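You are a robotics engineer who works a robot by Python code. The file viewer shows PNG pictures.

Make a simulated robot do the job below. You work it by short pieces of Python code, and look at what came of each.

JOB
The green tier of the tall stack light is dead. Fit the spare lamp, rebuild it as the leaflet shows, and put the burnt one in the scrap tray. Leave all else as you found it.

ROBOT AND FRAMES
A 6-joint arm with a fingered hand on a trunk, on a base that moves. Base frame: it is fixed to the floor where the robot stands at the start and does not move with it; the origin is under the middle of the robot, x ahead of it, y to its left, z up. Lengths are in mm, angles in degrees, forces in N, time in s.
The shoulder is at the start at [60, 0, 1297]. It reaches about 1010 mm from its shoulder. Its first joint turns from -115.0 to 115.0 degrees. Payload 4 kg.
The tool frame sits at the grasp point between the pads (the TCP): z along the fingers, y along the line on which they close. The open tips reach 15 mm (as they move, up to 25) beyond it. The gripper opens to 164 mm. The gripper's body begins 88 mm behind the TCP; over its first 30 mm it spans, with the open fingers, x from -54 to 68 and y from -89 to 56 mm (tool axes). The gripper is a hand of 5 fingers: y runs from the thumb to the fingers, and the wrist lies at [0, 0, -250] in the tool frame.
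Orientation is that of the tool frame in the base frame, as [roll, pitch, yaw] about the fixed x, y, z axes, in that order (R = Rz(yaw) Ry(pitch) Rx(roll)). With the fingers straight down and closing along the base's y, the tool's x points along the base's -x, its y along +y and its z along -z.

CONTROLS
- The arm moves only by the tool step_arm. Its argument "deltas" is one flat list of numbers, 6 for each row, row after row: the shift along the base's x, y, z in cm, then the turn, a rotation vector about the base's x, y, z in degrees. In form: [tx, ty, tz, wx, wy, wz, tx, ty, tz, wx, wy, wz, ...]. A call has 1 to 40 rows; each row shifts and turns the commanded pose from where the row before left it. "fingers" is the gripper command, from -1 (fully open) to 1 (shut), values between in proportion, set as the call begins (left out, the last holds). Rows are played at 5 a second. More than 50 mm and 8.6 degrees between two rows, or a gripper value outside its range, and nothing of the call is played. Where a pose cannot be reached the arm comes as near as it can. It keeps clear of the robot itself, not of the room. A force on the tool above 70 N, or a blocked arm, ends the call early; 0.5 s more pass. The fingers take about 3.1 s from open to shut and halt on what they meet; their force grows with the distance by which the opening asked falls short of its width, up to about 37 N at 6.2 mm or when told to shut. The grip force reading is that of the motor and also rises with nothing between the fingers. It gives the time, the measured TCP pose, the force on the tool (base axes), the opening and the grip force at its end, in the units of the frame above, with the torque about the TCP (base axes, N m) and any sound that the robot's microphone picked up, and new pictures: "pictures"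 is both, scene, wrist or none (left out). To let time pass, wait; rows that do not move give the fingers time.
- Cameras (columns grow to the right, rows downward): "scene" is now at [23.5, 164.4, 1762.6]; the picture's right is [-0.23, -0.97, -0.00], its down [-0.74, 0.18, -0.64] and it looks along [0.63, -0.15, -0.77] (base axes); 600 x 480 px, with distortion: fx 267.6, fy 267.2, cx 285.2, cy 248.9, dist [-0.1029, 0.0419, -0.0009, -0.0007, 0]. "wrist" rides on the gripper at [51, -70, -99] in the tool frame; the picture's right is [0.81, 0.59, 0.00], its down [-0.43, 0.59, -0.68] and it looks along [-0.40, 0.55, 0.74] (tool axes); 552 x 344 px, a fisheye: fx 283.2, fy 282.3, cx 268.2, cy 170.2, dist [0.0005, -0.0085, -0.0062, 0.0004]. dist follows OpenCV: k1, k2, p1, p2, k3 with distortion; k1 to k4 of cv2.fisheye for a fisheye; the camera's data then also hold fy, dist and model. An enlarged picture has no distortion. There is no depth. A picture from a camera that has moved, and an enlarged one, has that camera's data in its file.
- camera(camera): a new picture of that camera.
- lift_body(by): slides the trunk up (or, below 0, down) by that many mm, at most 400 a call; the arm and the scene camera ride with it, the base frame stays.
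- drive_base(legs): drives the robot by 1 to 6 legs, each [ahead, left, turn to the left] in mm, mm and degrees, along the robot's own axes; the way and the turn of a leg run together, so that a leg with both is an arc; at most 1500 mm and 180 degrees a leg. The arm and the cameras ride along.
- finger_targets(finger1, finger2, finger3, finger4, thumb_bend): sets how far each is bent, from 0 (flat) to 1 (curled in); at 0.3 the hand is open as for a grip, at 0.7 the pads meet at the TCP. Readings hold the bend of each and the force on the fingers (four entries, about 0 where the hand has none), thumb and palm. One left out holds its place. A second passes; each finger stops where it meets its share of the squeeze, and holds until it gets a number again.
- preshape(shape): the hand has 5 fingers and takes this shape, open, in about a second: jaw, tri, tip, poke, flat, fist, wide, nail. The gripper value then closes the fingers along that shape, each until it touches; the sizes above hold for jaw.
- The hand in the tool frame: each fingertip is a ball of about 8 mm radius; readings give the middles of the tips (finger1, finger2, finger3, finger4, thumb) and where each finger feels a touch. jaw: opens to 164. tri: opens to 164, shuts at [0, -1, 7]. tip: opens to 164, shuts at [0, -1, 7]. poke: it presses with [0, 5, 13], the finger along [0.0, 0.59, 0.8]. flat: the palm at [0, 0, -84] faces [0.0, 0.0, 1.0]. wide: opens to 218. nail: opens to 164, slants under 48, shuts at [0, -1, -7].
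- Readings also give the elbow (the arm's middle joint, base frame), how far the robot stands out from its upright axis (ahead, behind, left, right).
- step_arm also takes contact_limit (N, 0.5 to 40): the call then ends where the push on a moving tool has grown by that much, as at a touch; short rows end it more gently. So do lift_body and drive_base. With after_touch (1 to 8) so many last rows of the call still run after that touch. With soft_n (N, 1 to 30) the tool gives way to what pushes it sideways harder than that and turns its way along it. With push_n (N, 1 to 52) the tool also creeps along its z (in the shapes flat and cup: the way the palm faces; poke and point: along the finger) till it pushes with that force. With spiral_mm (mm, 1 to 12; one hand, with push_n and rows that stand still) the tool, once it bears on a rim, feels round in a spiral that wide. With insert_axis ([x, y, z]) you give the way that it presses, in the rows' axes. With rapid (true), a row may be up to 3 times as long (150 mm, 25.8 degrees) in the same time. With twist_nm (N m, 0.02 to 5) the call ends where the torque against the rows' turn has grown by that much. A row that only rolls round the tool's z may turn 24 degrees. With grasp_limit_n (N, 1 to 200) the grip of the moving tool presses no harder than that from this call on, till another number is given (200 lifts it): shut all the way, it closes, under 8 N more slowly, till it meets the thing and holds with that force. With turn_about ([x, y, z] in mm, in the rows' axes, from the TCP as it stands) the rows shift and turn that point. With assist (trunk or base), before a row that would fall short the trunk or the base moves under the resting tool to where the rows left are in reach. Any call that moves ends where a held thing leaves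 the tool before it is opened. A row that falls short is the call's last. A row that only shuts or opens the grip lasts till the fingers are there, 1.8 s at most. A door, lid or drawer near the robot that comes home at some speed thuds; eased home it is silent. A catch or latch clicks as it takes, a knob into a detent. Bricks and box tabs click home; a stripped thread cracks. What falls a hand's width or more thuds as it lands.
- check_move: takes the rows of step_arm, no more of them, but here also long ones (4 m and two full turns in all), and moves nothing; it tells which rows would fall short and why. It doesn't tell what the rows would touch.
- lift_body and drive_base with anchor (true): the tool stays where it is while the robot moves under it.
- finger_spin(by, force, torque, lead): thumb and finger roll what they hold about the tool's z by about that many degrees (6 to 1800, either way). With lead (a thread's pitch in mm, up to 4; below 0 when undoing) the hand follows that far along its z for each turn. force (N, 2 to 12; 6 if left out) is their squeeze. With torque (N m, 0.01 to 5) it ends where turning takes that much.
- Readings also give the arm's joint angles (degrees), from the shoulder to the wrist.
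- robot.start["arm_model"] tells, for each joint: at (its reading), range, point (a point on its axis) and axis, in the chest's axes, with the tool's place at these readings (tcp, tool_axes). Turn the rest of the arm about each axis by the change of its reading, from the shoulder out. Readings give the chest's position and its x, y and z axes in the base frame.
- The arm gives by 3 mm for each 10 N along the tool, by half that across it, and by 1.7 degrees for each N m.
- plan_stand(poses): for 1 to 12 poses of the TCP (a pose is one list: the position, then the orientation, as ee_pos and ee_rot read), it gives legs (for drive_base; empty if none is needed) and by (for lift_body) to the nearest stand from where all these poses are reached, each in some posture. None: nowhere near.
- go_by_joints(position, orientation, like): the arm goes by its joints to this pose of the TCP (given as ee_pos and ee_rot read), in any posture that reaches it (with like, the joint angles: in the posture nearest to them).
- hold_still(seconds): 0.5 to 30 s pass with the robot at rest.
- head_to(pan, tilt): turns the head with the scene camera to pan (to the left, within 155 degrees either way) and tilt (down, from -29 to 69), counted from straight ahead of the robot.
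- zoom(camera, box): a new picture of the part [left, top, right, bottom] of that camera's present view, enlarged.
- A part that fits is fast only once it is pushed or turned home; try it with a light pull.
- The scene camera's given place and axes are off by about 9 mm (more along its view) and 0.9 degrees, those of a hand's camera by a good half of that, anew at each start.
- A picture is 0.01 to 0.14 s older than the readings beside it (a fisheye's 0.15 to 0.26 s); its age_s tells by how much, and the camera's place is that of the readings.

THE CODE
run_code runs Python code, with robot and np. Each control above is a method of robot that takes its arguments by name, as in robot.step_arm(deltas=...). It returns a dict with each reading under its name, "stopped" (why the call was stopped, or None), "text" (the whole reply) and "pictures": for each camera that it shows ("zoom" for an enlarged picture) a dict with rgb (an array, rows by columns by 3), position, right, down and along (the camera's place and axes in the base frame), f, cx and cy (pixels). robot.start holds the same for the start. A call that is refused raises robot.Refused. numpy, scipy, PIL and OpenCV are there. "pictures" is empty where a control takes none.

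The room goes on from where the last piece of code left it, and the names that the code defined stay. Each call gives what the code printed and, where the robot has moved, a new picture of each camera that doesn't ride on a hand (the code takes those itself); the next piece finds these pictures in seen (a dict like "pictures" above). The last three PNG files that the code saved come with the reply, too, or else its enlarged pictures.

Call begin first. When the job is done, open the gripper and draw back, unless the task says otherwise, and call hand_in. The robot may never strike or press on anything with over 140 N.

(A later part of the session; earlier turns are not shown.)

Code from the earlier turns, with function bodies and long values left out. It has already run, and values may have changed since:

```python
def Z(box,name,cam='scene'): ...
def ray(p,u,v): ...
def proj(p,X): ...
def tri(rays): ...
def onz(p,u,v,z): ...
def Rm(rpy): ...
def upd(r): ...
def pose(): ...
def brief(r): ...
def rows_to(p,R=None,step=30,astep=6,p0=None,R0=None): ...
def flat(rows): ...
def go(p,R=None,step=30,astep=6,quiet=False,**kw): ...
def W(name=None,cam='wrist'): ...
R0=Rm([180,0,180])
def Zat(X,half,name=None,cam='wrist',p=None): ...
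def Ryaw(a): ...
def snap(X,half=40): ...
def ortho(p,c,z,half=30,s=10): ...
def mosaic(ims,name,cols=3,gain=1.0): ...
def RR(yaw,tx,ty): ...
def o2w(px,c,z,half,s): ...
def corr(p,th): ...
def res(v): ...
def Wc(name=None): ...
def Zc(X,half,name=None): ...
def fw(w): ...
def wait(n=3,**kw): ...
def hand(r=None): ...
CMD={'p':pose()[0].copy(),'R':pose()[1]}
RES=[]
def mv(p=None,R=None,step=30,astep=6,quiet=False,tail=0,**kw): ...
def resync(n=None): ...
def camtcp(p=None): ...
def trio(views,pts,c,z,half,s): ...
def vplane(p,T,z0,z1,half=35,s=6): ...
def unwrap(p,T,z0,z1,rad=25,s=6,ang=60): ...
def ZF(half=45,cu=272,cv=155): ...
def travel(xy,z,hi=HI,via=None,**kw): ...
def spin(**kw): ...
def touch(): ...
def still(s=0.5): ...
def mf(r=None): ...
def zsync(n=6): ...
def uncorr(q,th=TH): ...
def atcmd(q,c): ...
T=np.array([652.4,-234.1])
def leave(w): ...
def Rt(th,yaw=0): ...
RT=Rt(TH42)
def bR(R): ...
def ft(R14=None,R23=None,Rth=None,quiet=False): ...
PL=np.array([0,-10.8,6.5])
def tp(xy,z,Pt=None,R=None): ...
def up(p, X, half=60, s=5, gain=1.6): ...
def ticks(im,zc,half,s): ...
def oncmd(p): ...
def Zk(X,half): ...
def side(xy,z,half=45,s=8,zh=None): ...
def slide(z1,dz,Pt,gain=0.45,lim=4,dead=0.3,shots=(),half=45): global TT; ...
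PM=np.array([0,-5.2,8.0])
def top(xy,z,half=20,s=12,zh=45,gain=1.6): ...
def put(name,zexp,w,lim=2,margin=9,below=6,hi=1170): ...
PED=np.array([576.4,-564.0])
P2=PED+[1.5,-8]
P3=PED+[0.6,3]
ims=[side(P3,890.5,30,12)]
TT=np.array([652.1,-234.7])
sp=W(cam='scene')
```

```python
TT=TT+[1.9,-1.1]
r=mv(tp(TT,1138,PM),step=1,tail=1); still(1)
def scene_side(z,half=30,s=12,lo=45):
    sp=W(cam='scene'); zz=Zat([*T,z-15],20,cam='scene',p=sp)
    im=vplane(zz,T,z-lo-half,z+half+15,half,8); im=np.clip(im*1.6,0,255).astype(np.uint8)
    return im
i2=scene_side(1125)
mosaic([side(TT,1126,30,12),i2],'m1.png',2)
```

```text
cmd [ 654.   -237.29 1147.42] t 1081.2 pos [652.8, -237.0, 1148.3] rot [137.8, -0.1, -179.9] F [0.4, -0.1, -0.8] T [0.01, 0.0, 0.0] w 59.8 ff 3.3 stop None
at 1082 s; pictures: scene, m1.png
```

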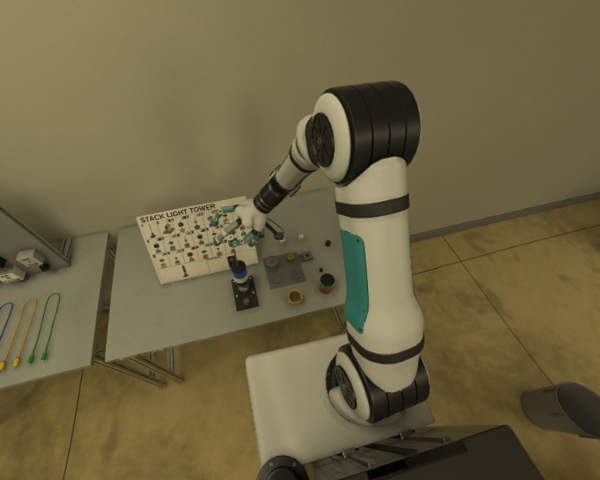

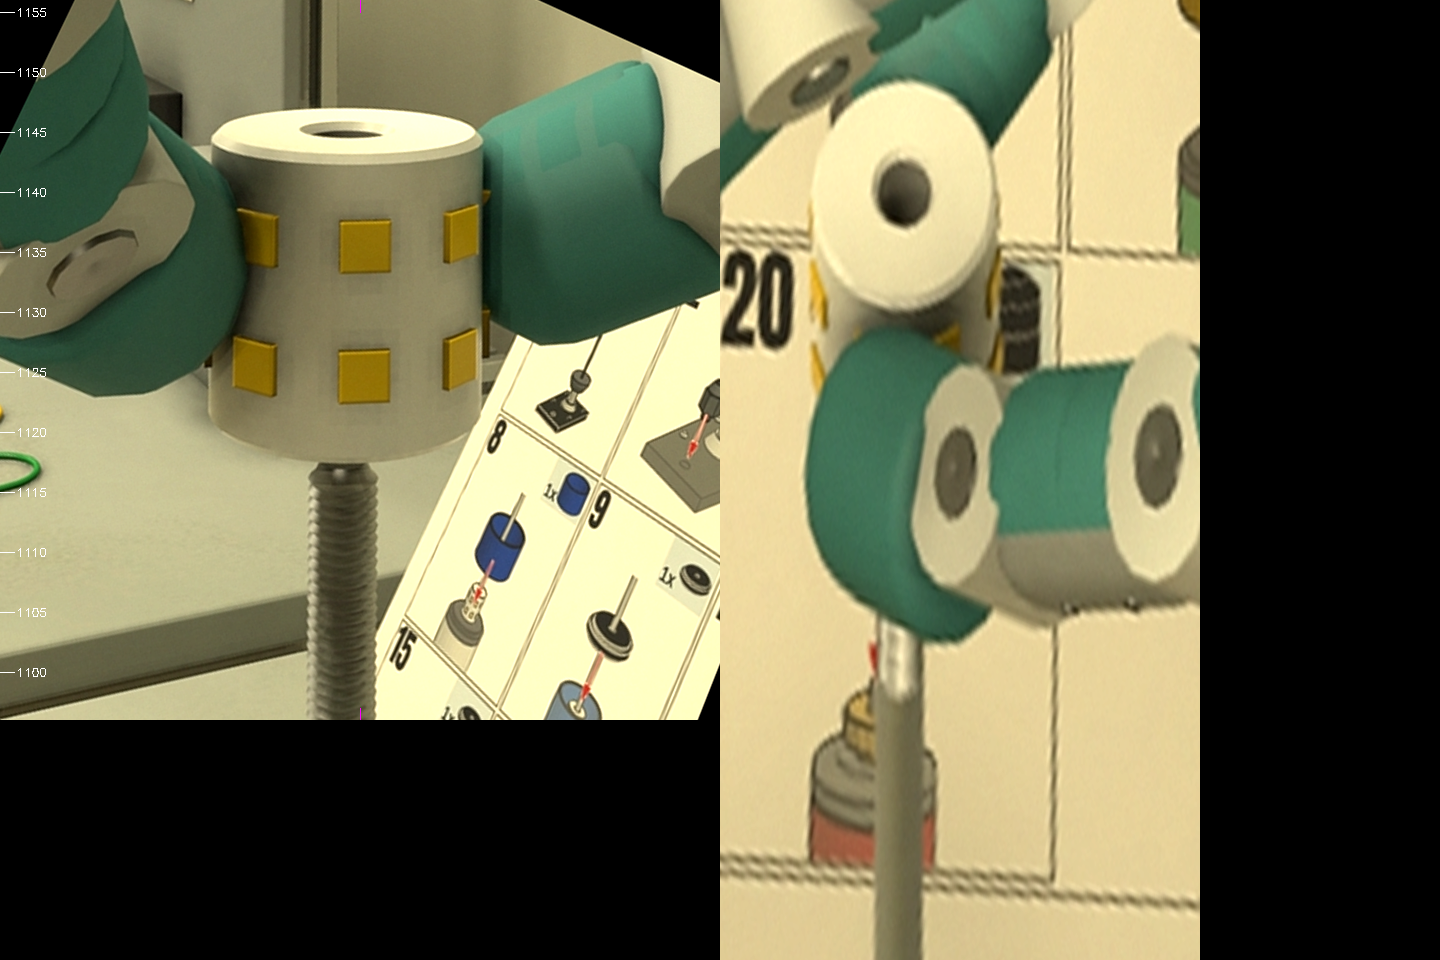

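```python
TT=TT+[-0.1,0.2]
r=mv(tp(TT,1126,PM),step=0.6,contact_limit=1.8); still(1); print(mf())
ims=[side(TT,1120,30,12)]
if not r['stopped']:
    ims+=slide(1100,6,PM,half=30,lim=2.5)
mosaic(ims,'m1.png',2)
```

```text
cmd [ 653.9  -237.09 1135.42] t 1086.7 pos [650.9, -237.8, 1134.6] rot [137.8, -0.1, -179.9] F [-0.8, 0.0, -0.3] T [0.01, 0.0, 0.04] w 59.8 ff 3.4 stop None
[ 0.2  -0.06 -0.16]
1120.8 [ 653.9 -235.6] [ 0.22 -0.14 -0.09] [3.3, 3.3]
1115.6 [ 653.9 -235.6] [-0.09  0.03  0.1 ] [3.3, 3.3]
1110.4 [ 653.9 -235.6] [-0.27  0.32 -0.13] [3.4, 3.0]
1105.2 [ 653.9  -235.46] [-0.15 -0.03  0.02] [3.2, 3.3]
1100.0 [ 653.9  -235.46] [-0.26  0.11  0.12] [3.4, 3.4]
at 1098 s; pictures: scene, m1.png
```

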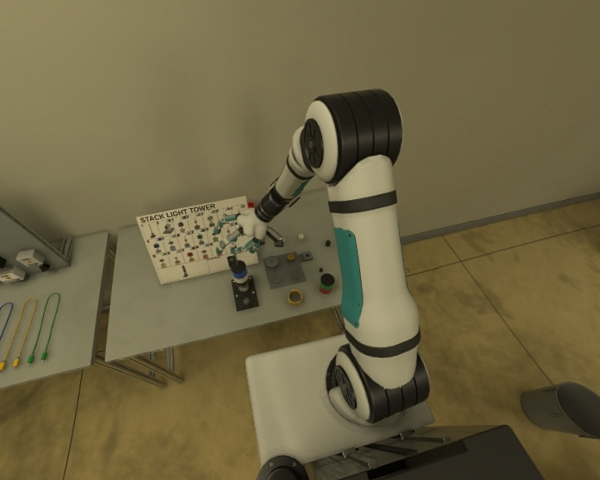

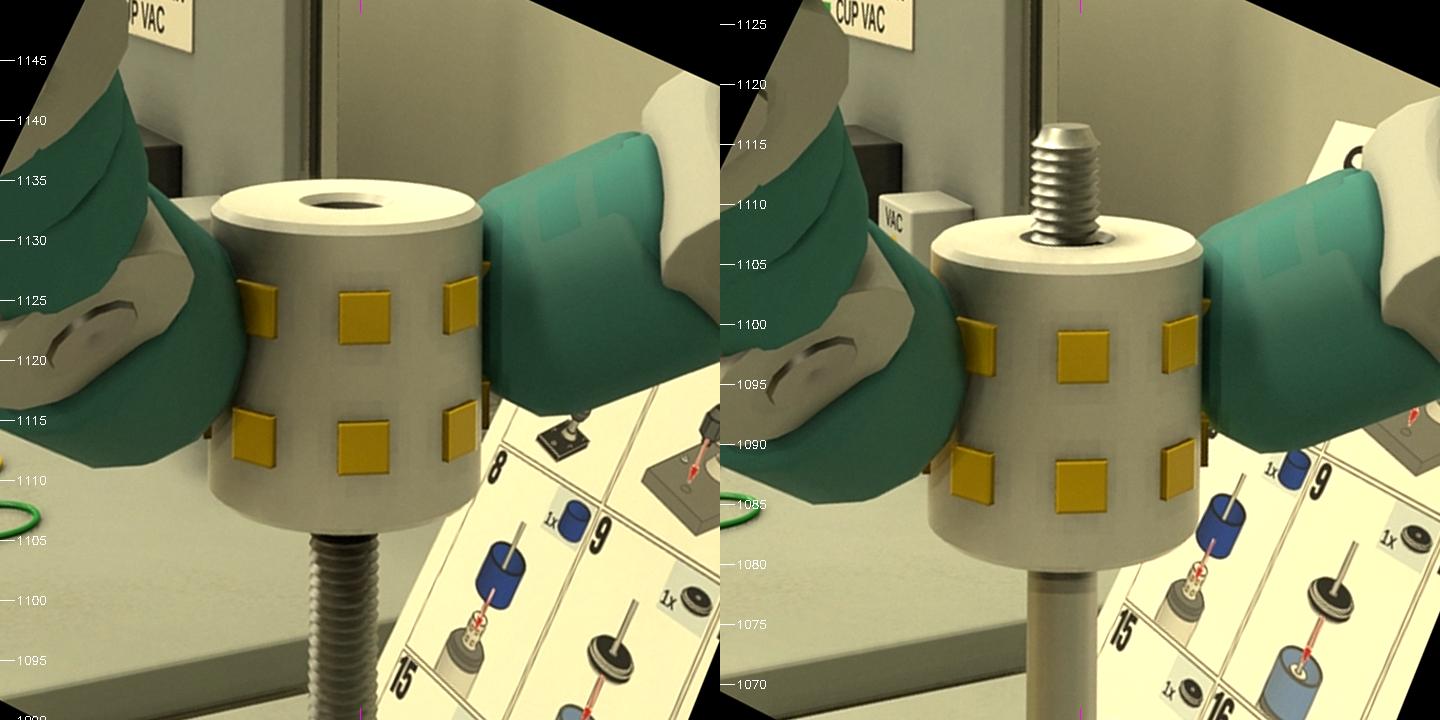

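```python
ims=slide(1000,14,PM,half=30,lim=2.5)
r=mv(tp(TT,986,PM),step=0.5,contact_limit=1.5); still(1); print(mf(),(CMD['p']+RT.apply(PM))); hand()
ims.append(side(TT,988,30,12))
mosaic(ims,'m1.png',2)
```

```text
1087.5 [ 653.9  -235.46] [-0.08 -0.15 -0.34] [3.4, 3.3]
1075.0 [ 653.9  -235.46] [0.23 0.56 0.11] [3.1, 3.5]
1062.5 [ 653.9 -235.2] [-0.84  0.35 -0.14] [3.4, 3.1]
1050.0 [ 653.52 -235.05] [ 0.34  0.38 -0.02] [3.2, 3.4]
1037.5 [ 653.67 -234.88] [-0.07 -0.18 -0.2 ] [3.4, 3.4]
1025.0 [ 653.67 -234.88] [ 0.29  0.63 -0.26] [2.9, 3.7]
1012.5 [ 653.67 -234.59] [-0.09  0.14 -0.04] [3.4, 3.4]
1000.0 [ 653.67 -234.59] [-0.13  0.16  0.13] [3.2, 3.3]
!! stopped in row 18: the force on the tool changed by as much as was asked; the commanded pose now lies on the row's line, as far along as the tool got []
cmd [ 653.67 -236.08 1002.9 ] t 1124.4 pos [652.5, -238.4, 1002.9] rot [137.8, -0.1, -179.9] F [-0.5, -0.7, 1.2] T [0.04, 0.01, 0.01] w 59.7 ff 3.5 stop stopped in row 18: the force on the tool changed by as much as was asked; the commanded pose now lies on the row's line, as far along as the tool got
[ 0.08 -0.13  0.97] [ 653.67 -234.59  993.48]
w 59.7 ff 3.4 [3.4, 0.1, 0.0, 3.4, 0.0, 0.0] tips [[16.2, -3.6, 10.9], [35.8, 49.3, 7.5], [-36.0, 49.6, 7.6], [-16.8, -5.0, 10.4], [-0.4, -76.6, 6.0]]
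at 1125 s; pictures: scene, m1.png
```

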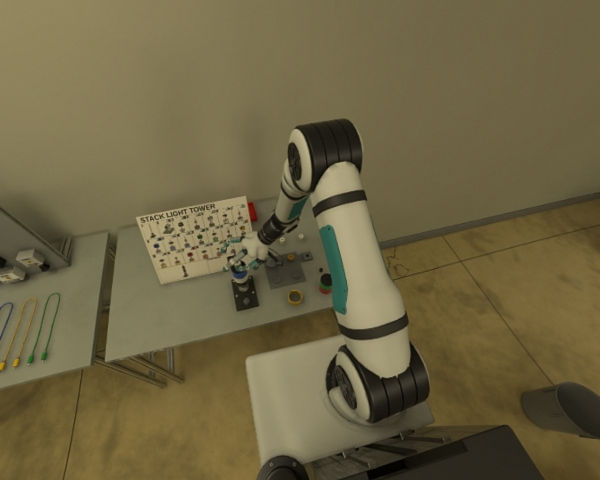

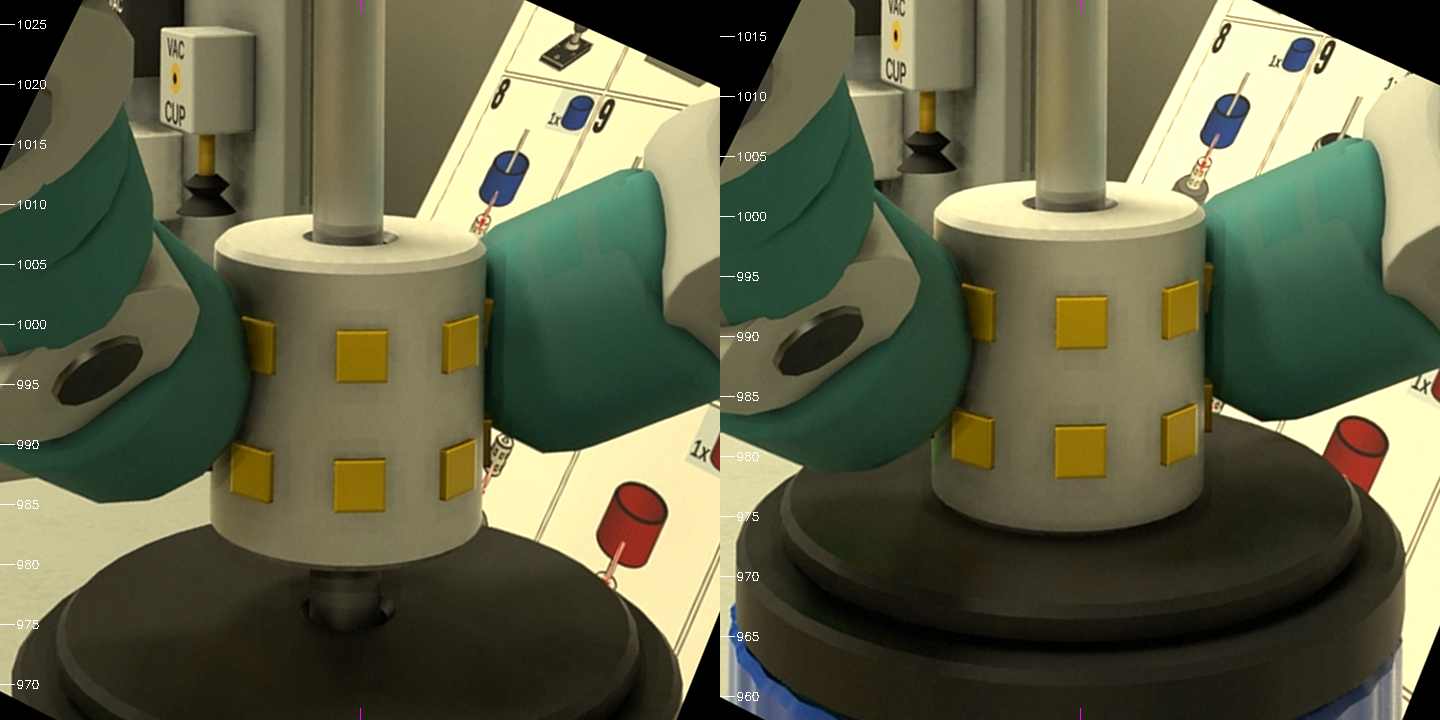

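```python
ft(40); still(1); ims=[side(TT,988,40,9)]
TT_spare=TT.copy(); RES.clear()
for z in [1020,1060,1100,1140,1170]: mv(tp(TT,z,PM),step=8,quiet=True,tail=1)
mv(tp([645,-320],1170),quiet=True,tail=1); ft(50,70,72,quiet=True)
PED=np.array([577.6,-564.0])
mv(tp(PED,1050),quiet=True,tail=1); mv(tp(PED,910),step=14,quiet=True,tail=1); zsync(8); hand()
r=mv(tp(PED,863.5),step=2,contact_limit=1.5); still()
ims.append(side(PED,860.5))
mosaic(ims,'m1.png',2)
```

```text
[0.56, 0.44, 0.44, 0.55, 0.39] [0.0, 0.0, 0.1, 0.0, 0.0, 0.0] [[33.2, -10.6, 8.8], [35.8, 49.3, 7.5], [-36.0, 49.6, 7.6], [-35.0, -11.2, 10.2], [-0.4, -76.6, 6.0]] None None
zsync [-1.56 -1.23 -1.57  0.21  0.1   0.07]
w 60.7 ff 0.0 [0.1, 0.0, 0.1, 0.1, 0.0, 0.1] tips [[48.4, -15.6, 6.2], [42.3, 57.8, 7.9], [-41.8, 57.3, 6.4], [-46.9, -14.9, 6.9], [-0.4, -74.1, 6.1]]
cmd [ 577.6  -560.32  875.56] t 1146.9 pos [575.8, -560.2, 874.5] rot [137.8, -0.1, -180.0] F [0.7, -0.1, 0.1] T [0.02, 0.01, 0.0] w 60.7 ff 0.1 stop None
at 1147 s; pictures: scene, m1.png
```

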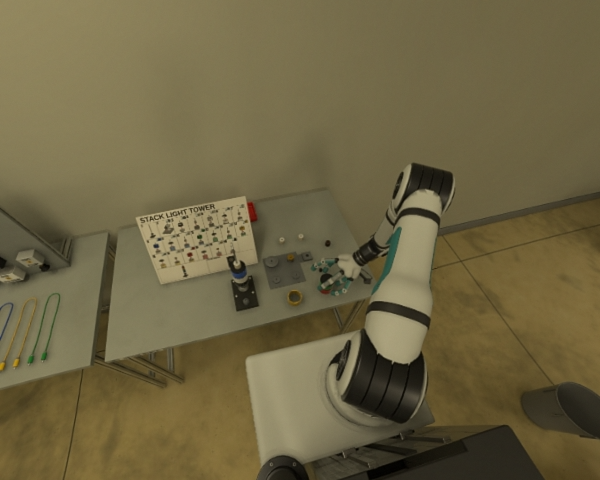

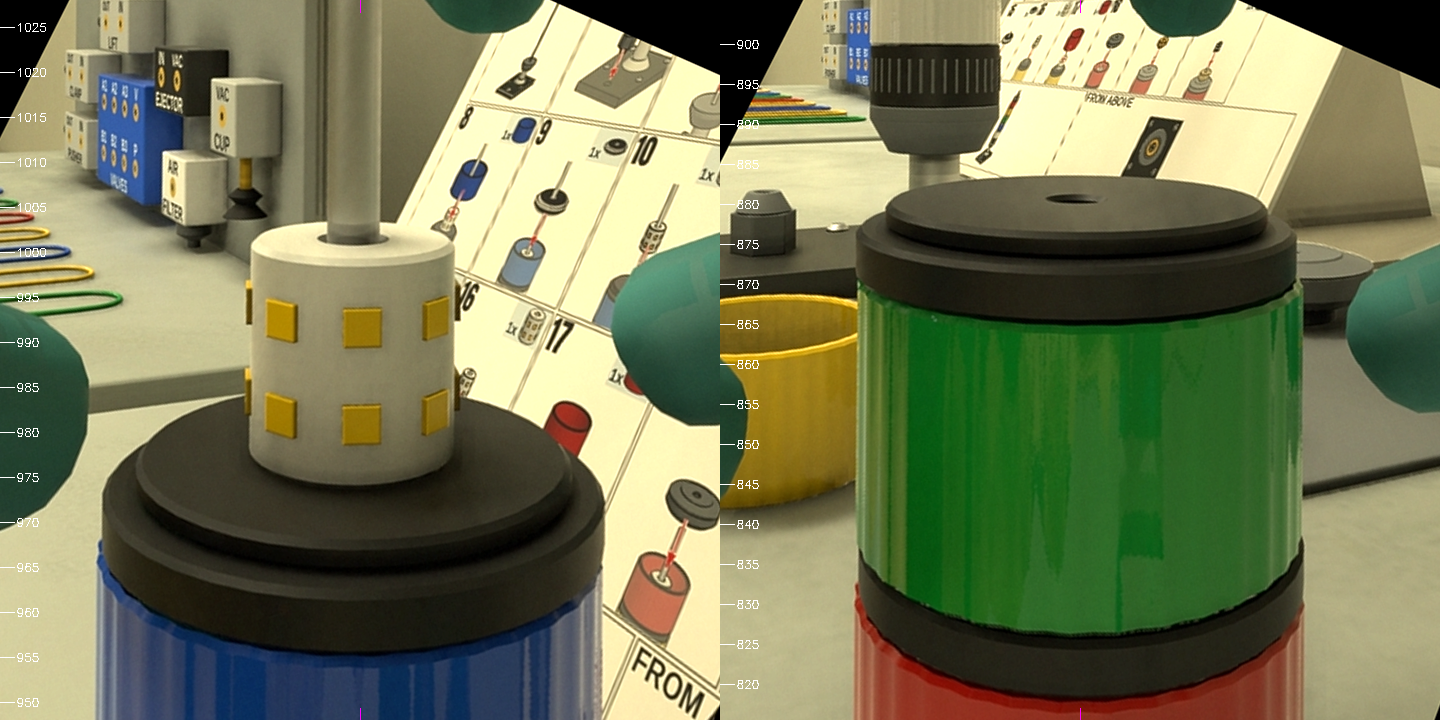

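```python
PED=PED+[1.1,3.1]
r=mv(tp(PED,864.7),step=1,quiet=True); still()
ims=[side(PED,861.7)]
ft(38,quiet=True); wait(1,grasp_limit_n=9); ft(25); still(1); print(mf())
wait(1,grasp_limit_n=28); ft(25); still(1); print(mf())
ims.append(side(PED,861.7))
r=mv(tp(PED,875),step=1,contact_limit=5,quiet=True); still(1); print(mf()); hand(); touch()
ims.append(side(PED,872))
mosaic(ims,'m1.png',2)
```

```text
[0.56, 0.39, 0.39, 0.56, 0.39] [2.0, 0.0, 0.1, 2.1, 0.1, 0.0] [[34.2, -11.8, 8.9], [42.3, 57.8, 7.9], [-41.8, 57.3, 6.4], [-33.9, -10.6, 8.0], [-0.1, -76.7, 6.2]] [[27.1, -11.7, 7.5], None, None, [-27.5, -9.3, 9.1], None] None
[-0.06 -0.09  0.12]
[0.56, 0.39, 0.39, 0.56, 0.4] [6.2, 0.0, 0.0, 6.2, 0.0, 0.0] [[33.2, -9.2, 9.7], [42.3, 57.8, 7.9], [-41.8, 57.3, 6.4], [-33.5, -9.0, 8.7], [0.3, -73.3, 5.3]] [[27.2, -10.5, 9.6], None, None, [-28.2, -8.9, 10.0], None] None
[-0.13 -0.1  -0.12]
[-0.12 -0.14 -0.6 ]
w 57.8 ff 6.1 [6.2, 0.0, 0.1, 6.2, 0.1, 0.0] tips [[33.2, -9.2, 9.7], [42.3, 57.8, 7.9], [-41.8, 57.3, 6.4], [-33.5, -9.0, 8.7], [0.3, -73.3, 5.3]]
touch [[28.4, -10.0, 9.4], None, None, [-27.6, -9.2, 9.9], None]
at 1158 s; pictures: scene, m1.png
```

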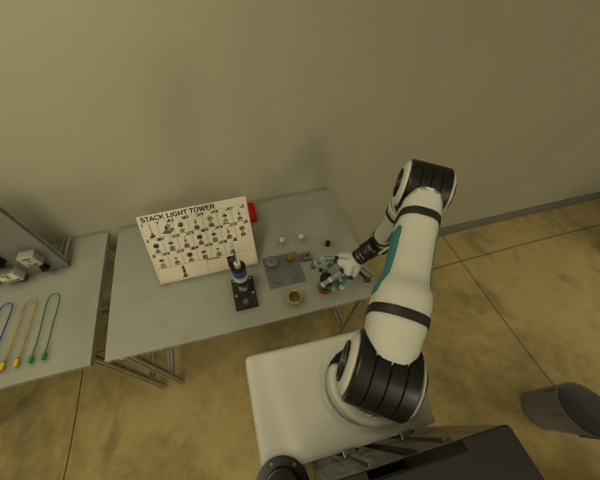

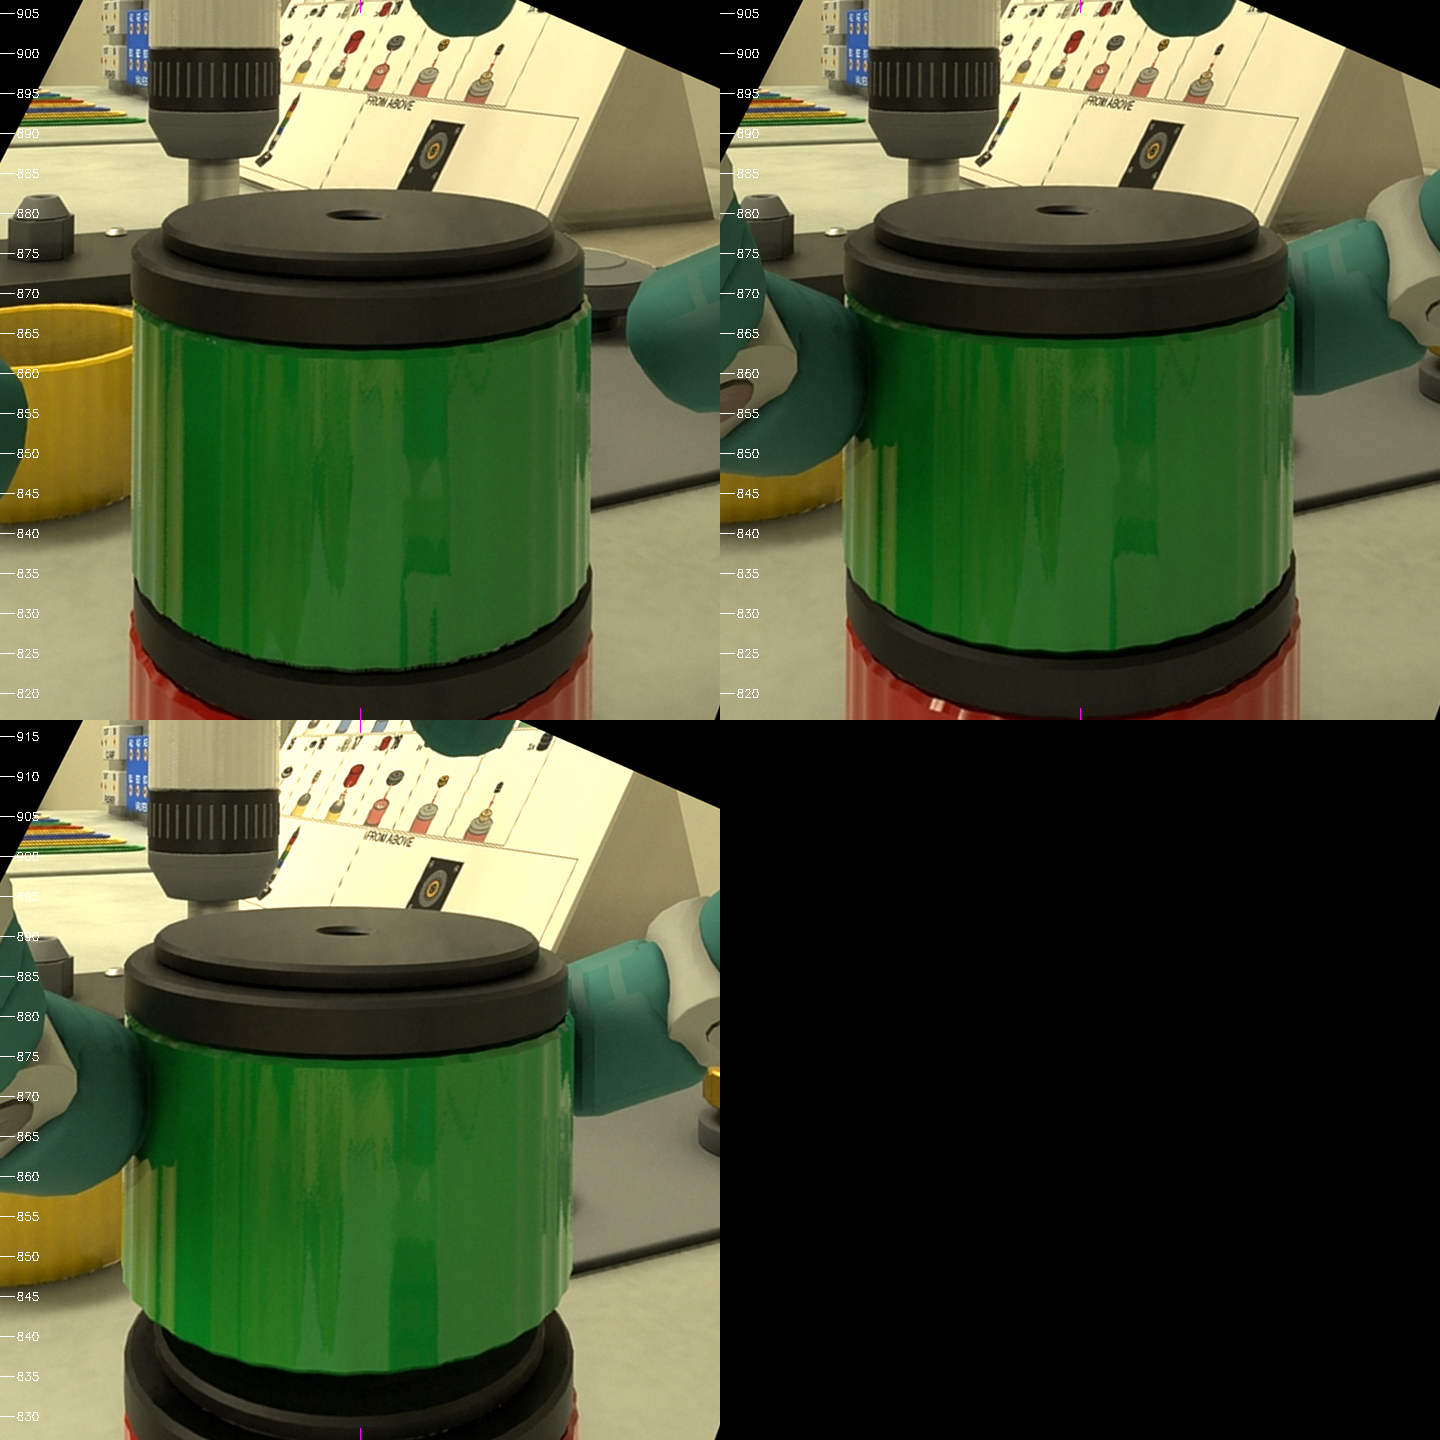

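```python
TT=np.array([654.4,-236.6])
mv(tp(PED,900),step=4,quiet=True); mv(tp(PED,1050),step=12,quiet=True); mv(tp([645,-320],1170),step=14,quiet=True); mv(tp(TT,1170),step=10,quiet=True)
r=mv(tp(TT,1125),step=3,contact_limit=1.5,tail=1); still(1); hand()
def scene_side(z,half=40,lo=90,hi=45,s=6):
    sp=W(cam='scene'); zz=Zat([*T,z-20],28,cam='scene',p=sp)
    im=vplane(zz,T,z-lo,z+hi,half,s); return np.clip(im*1.8,0,255).astype(np.uint8)
mosaic([side(TT,1112,50,8),scene_side(1135)],'m1.png',2)
```

```text
cmd [ 654.4  -232.92 1137.06] t 1173.2 pos [653.3, -235.4, 1135.2] rot [137.9, -0.1, -179.8] F [0.1, 0.0, -1.1] T [-0.02, -0.02, 0.0] w 57.8 ff 6.1 stop None
w 57.8 ff 6.1 [6.2, 0.1, 0.0, 6.2, 0.0, 0.1] tips [[33.2, -9.2, 9.7], [42.3, 57.8, 7.9], [-41.8, 57.3, 6.4], [-33.5, -9.0, 8.7], [0.3, -73.3, 5.3]]
at 1174 s; pictures: scene, m1.png
```

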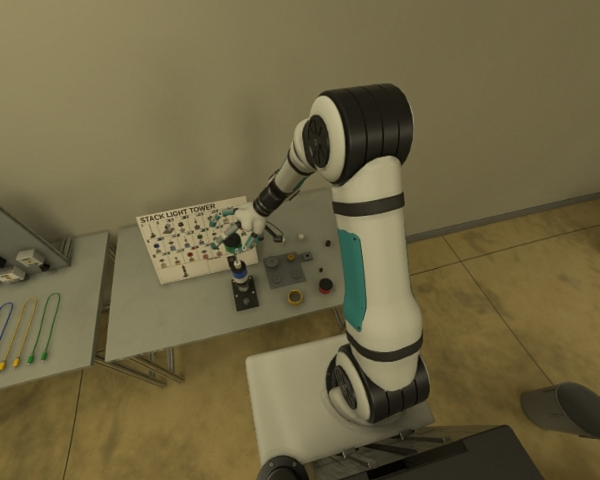

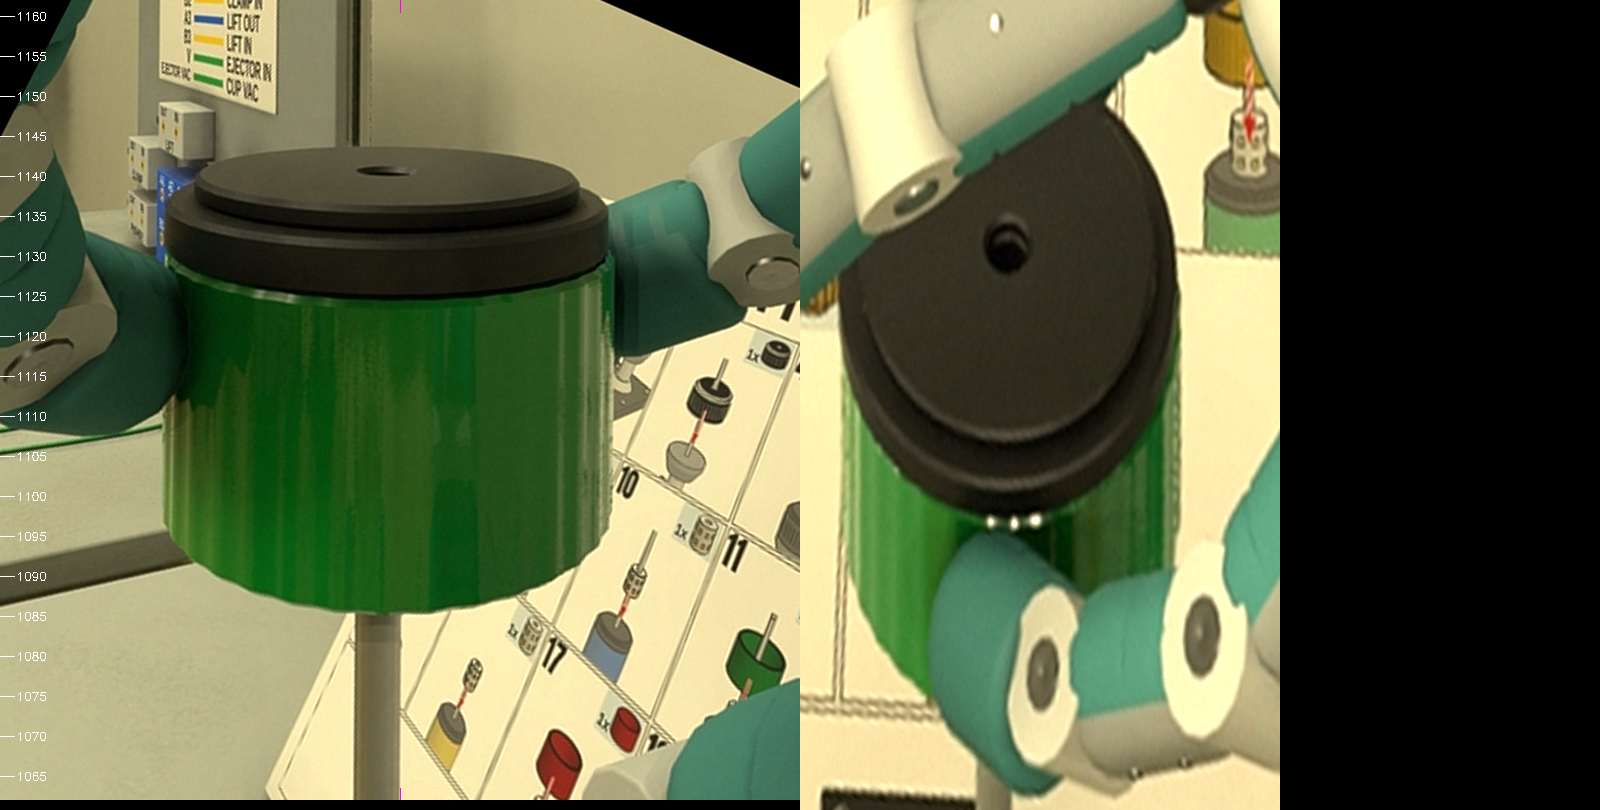

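```python
TT=TT+[0,1.9]
r=mv(tp(TT,1120),step=1,contact_limit=1.5,tail=1); still(1)
ims=[side(TT,1112,45,8),scene_side(1135,lo=85,hi=35)]
for z in [1108,1103]:
    r=mv(tp(TT,z),step=0.7,contact_limit=1.5); still(1); print(mf()); ims.append(side(TT,z-3,45,8))
    if r['stopped']: break
mosaic(ims,'m1.png',2)
```

```text
cmd [ 654.4  -231.02 1132.06] t 1175.9 pos [652.1, -232.0, 1129.6] rot [137.9, -0.1, -179.8] F [-0.2, 0.3, -0.9] T [0.0, -0.02, 0.03] w 57.8 ff 7.0 stop None
cmd [ 654.4  -231.02 1120.06] t 1180.6 pos [651.1, -233.1, 1118.0] rot [137.9, -0.1, -179.8] F [-0.4, 0.5, -1.1] T [0.02, 0.02, 0.03] w 57.8 ff 6.4 stop None
[ 0.1  -0.26 -0.6 ]
cmd [ 654.4  -231.02 1115.06] t 1183.6 pos [653.3, -233.2, 1112.3] rot [137.9, -0.1, -179.8] F [-0.3, 1.0, -0.6] T [-0.03, -0.01, 0.0] w 57.8 ff 6.2 stop None
[-0.02  0.34 -0.58]
at 1185 s; pictures: scene, m1.png
```

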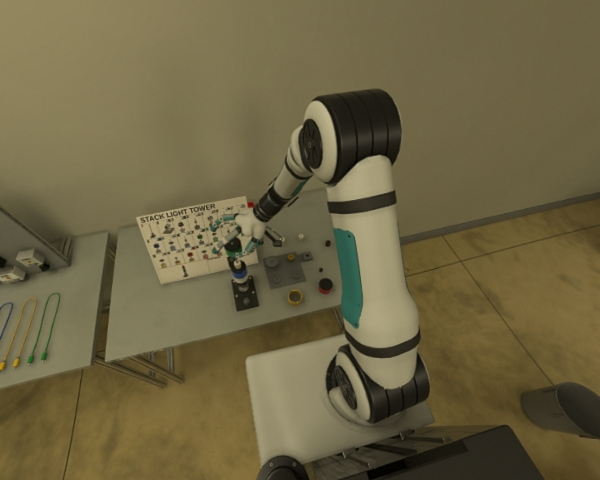

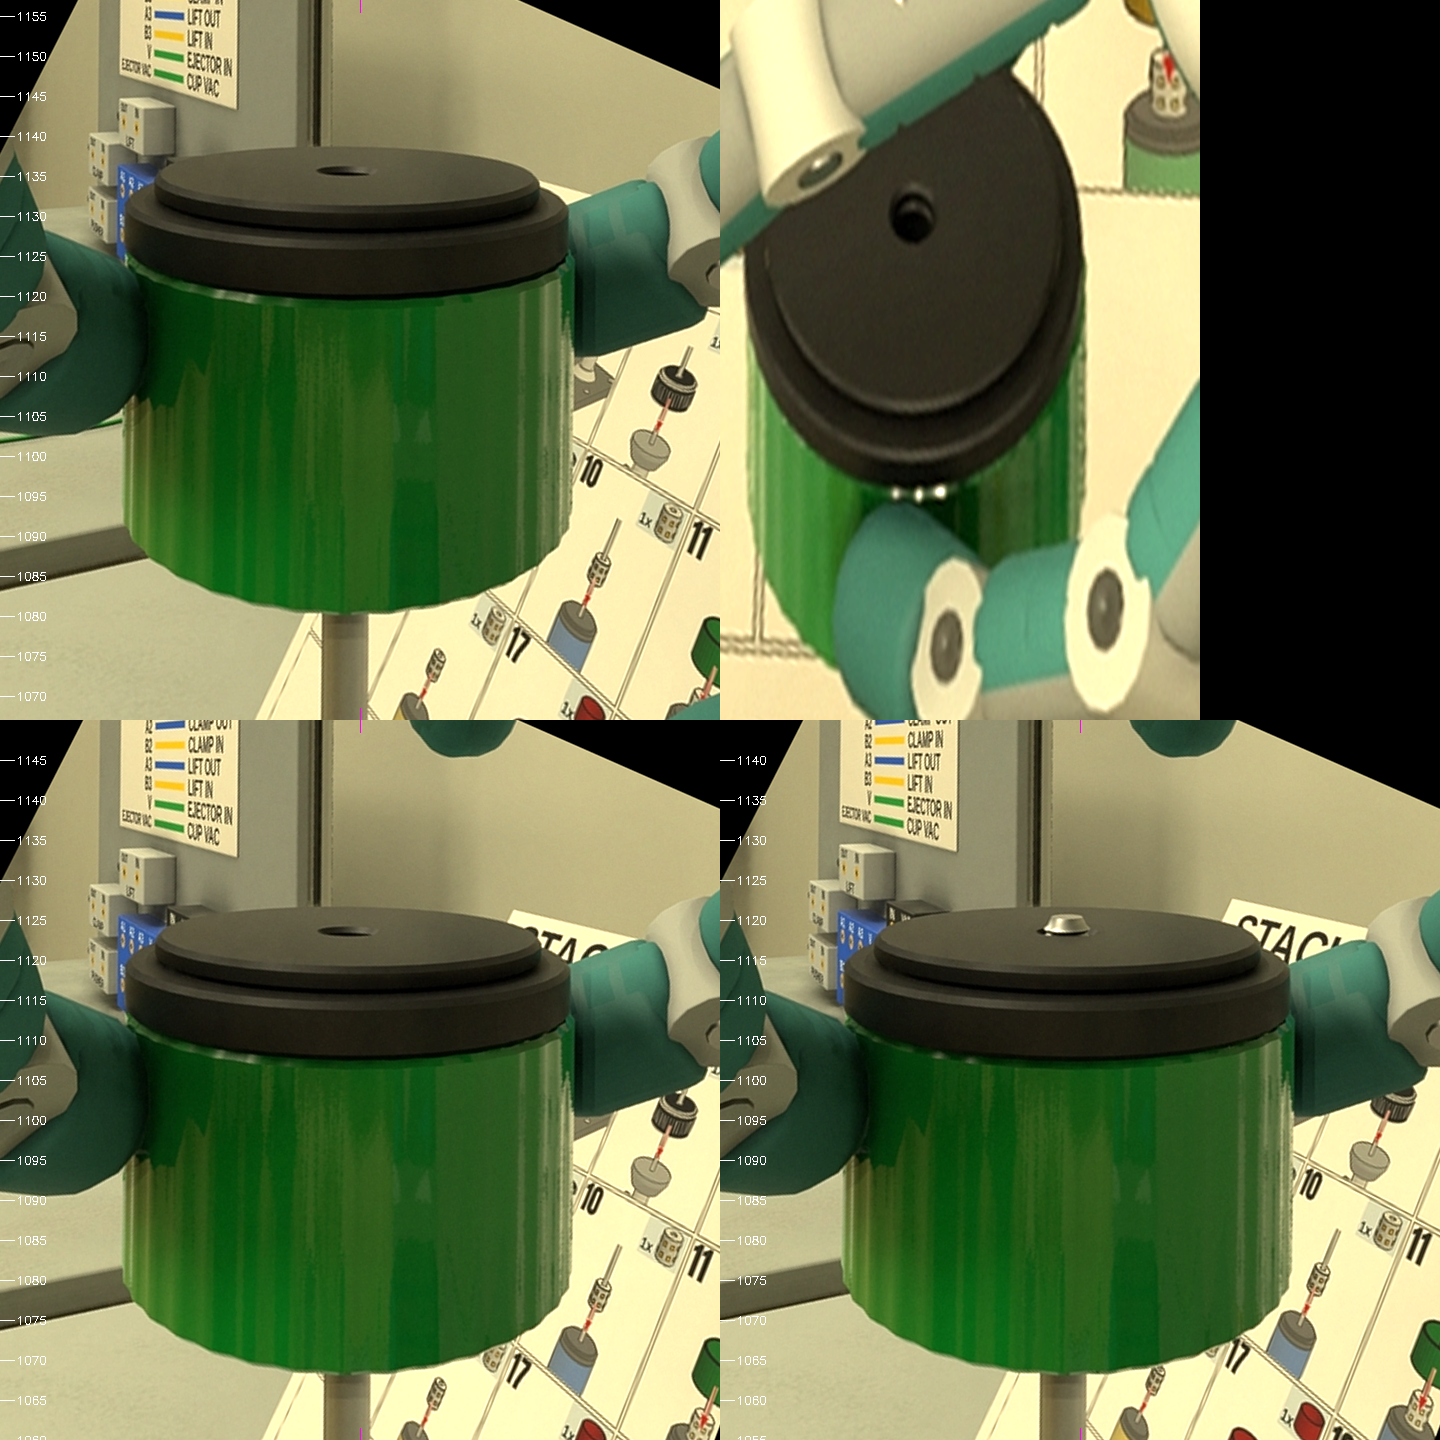

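```python
ims=slide(1010,10,PL,lim=2.5,shots=(2,5))
mosaic(ims,'m1.png',2)
```

```text
1093.7 [ 654.4 -234.7] [-0.33 -0.22 -0.5 ] [6.2, 6.2]
1084.4 [ 654.25 -234.7 ] [ 0.29  0.16 -0.25] [6.2, 6.2]
1075.1 [ 654.25 -234.7 ] [ 0.34 -0.04 -0.31] [6.3, 6.2]
1065.8 [ 654.4 -234.7] [ 0.05 -0.06 -0.29] [6.2, 6.3]
1056.5 [ 654.4 -234.7] [ 0.04 -0.02 -0.12] [6.3, 6.2]
1047.2 [ 654.4 -234.7] [-0.17 -0.21 -0.1 ] [6.1, 6.2]
1037.9 [ 654.4 -234.7] [ 0.09 -0.05 -0.33] [6.3, 6.2]
1028.6 [ 654.4 -234.7] [ 0.21  0.17 -0.1 ] [6.2, 6.3]
1019.3 [ 654.4 -234.7] [-0.06  0.02 -0.46] [6.2, 6.2]
1010.0 [ 654.4 -234.7] [ 0.23 -0.17 -0.28] [6.2, 6.1]
at 1209 s; pictures: scene, m1.png
```

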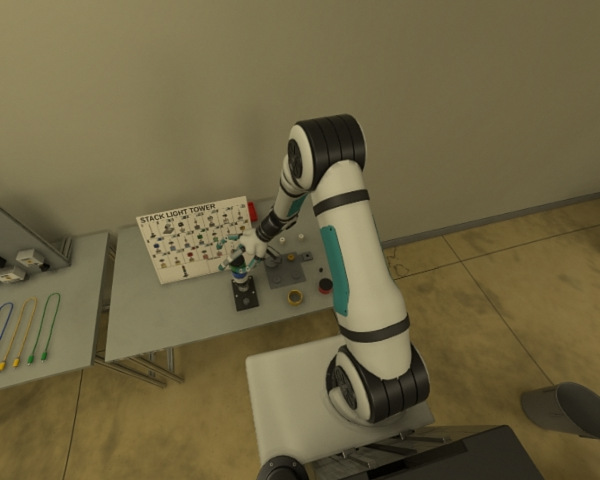

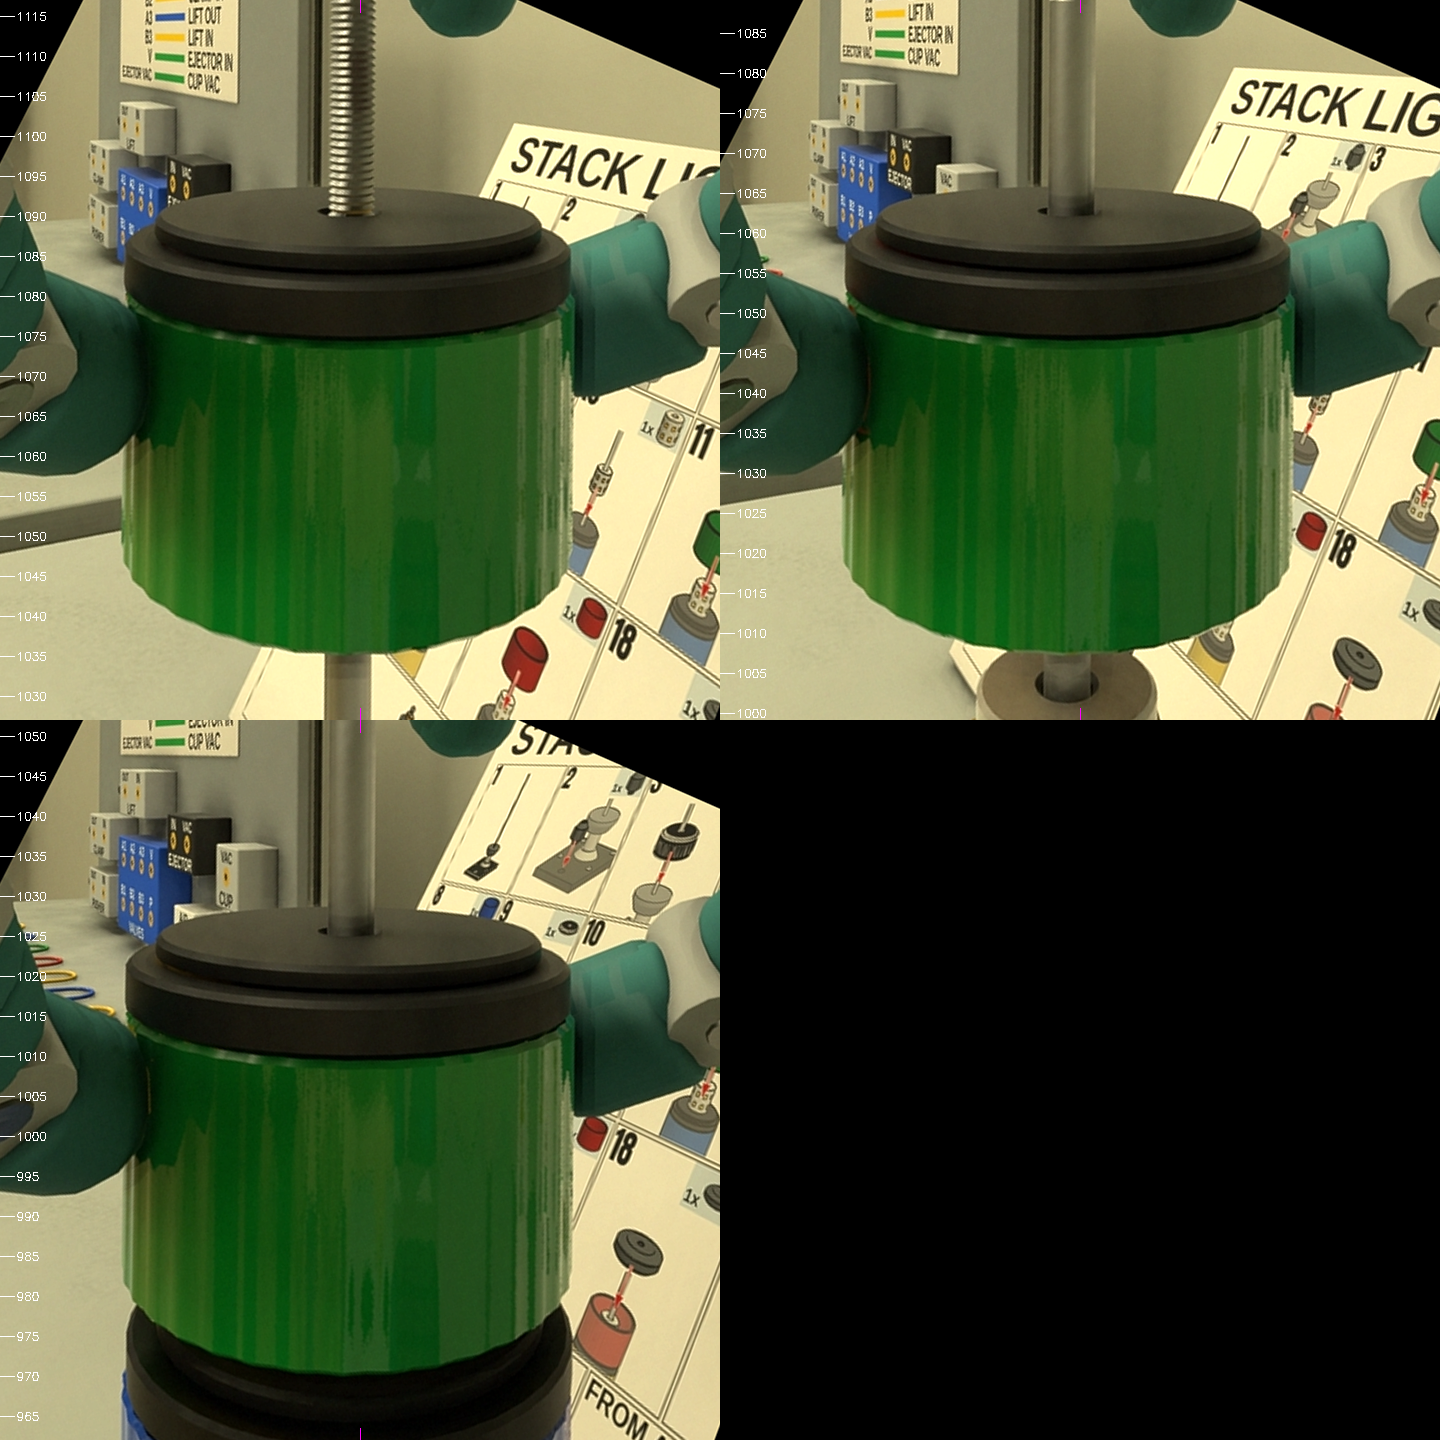

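```python
r=mv(tp(TT,995),step=0.5,contact_limit=2); still(1); print(mf(),(CMD['p']+RT.apply(PL))); hand()
ims=[side(TT,992)]
ft(48); still(1); ims.append(side(TT,992))
mosaic(ims,'m1.png',2)
```

```text
!! stopped in row 19: the force on the tool changed by as much as was asked; the commanded pose now lies on the row's line, as far along as the tool got []
cmd [ 654.4  -231.02 1008.8 ] t 1213.0 pos [652.1, -233.7, 1008.8] rot [137.9, -0.1, -179.8] F [0.6, 0.2, 0.0] T [0.02, -0.02, -0.01] w 57.9 ff 6.6 stop stopped in row 19: the force on the tool changed by as much as was asked; the commanded pose now lies on the row's line, as far along as the tool got
[ 0.15 -0.59  1.08] [ 654.4  -234.7   996.74]
w 57.9 ff 6.3 [6.3, 0.1, 0.0, 6.5, 0.0, 0.1] tips [[33.2, -9.2, 9.7], [42.3, 57.8, 7.9], [-41.8, 57.3, 6.4], [-33.5, -9.0, 8.7], [0.3, -73.3, 5.3]]
[0.5, 0.39, 0.39, 0.5, 0.4] [0.0, 0.0, 0.1, 0.0, 0.1, 0.1] [[45.9, -15.1, 5.8], [42.3, 57.8, 7.9], [-41.8, 57.3, 6.4], [-46.2, -14.7, 7.7], [0.3, -73.3, 5.3]] None None
at 1216 s; pictures: scene, m1.png
```

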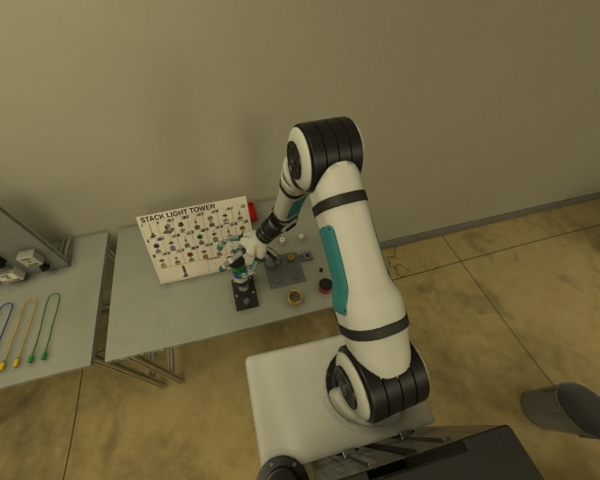

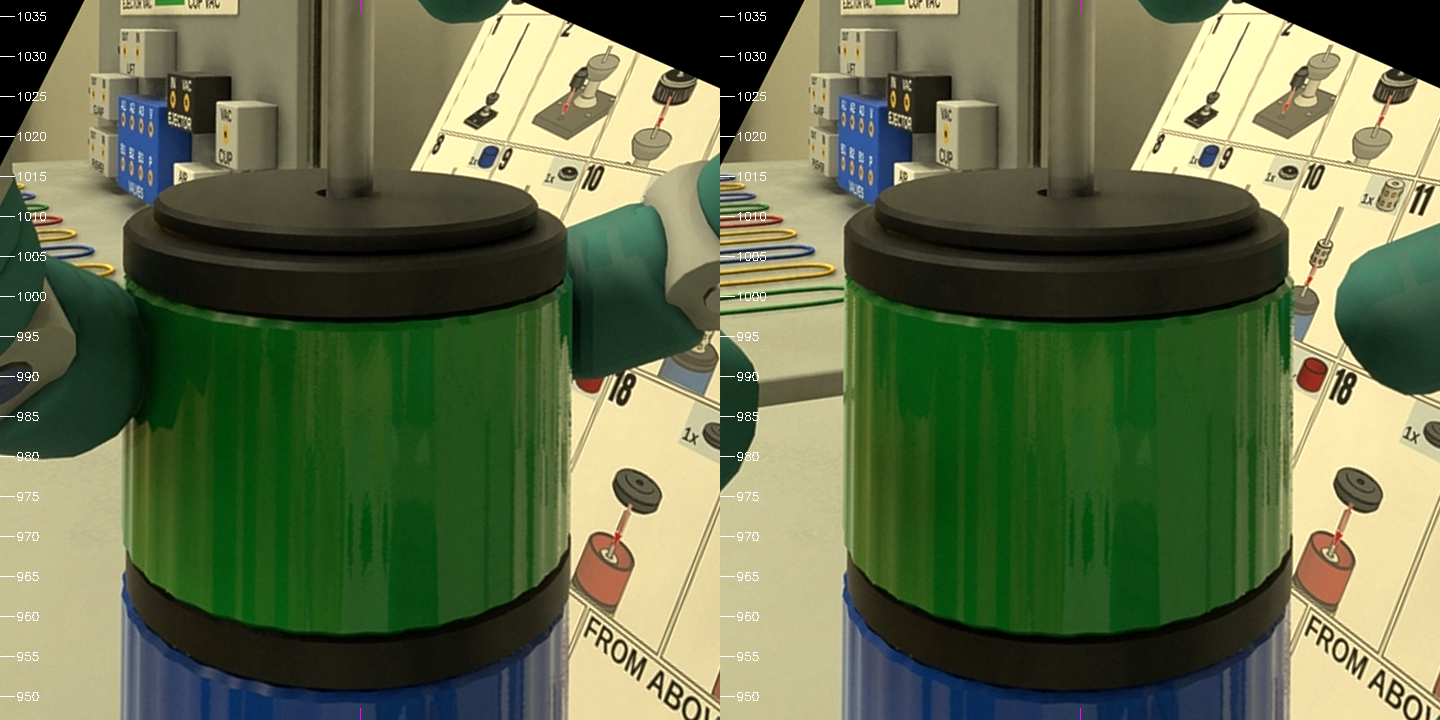

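```python
for z in [1030,1100,1170]: mv(tp(TT,z),step=8,quiet=True)
mv([655,-300,1190],quiet=True)
mv([655,-300,1190],R0,fingers=fw(40),tail=3,quiet=True); RES.clear()
for q in [[0,-20,0],[0,0,0],[20,0,0],[0,0,0],[-20,0,0],[0,0,0],[0,20,0],[0,0,0],[0,40,-10],[0,66,-20]]:
    mv(np.array([655,-300,1190])+q,tail=2,quiet=True)
resync(); hand()
T=np.array([652.3,-233.6])
mv([*T,1150],R0,step=6,fingers=fw(60),tail=3); still()
ims=[top(T,1116,15,24,40)]
mv([*T,1075],step=6,quiet=True); still()
ims.append(top(T,1012.7,30,12,60))
mosaic(ims,'m1.png',2)
```

```text
resync [-2.2  -1.63  1.44  0.1   0.1  -0.  ] 10
w 40.0 ff 0.1 [0.0, 0.0, 0.0, 0.1, 0.0, 0.0] tips [[27.2, -8.9, 6.8], [16.4, 22.7, 5.5], [-15.7, 22.7, 5.5], [-27.0, -8.9, 6.2], [-0.1, -28.0, 6.8]]
cmd [ 652.3 -233.6 1150. ] t 1234.8 pos [652.0, -233.6, 1149.8] rot [179.9, -0.1, 180.0] F [0.3, 1.0, 0.6] T [-0.03, 0.0, -0.01] w 59.7 ff 0.1 stop None
at 1239 s; pictures: scene, m1.png
```

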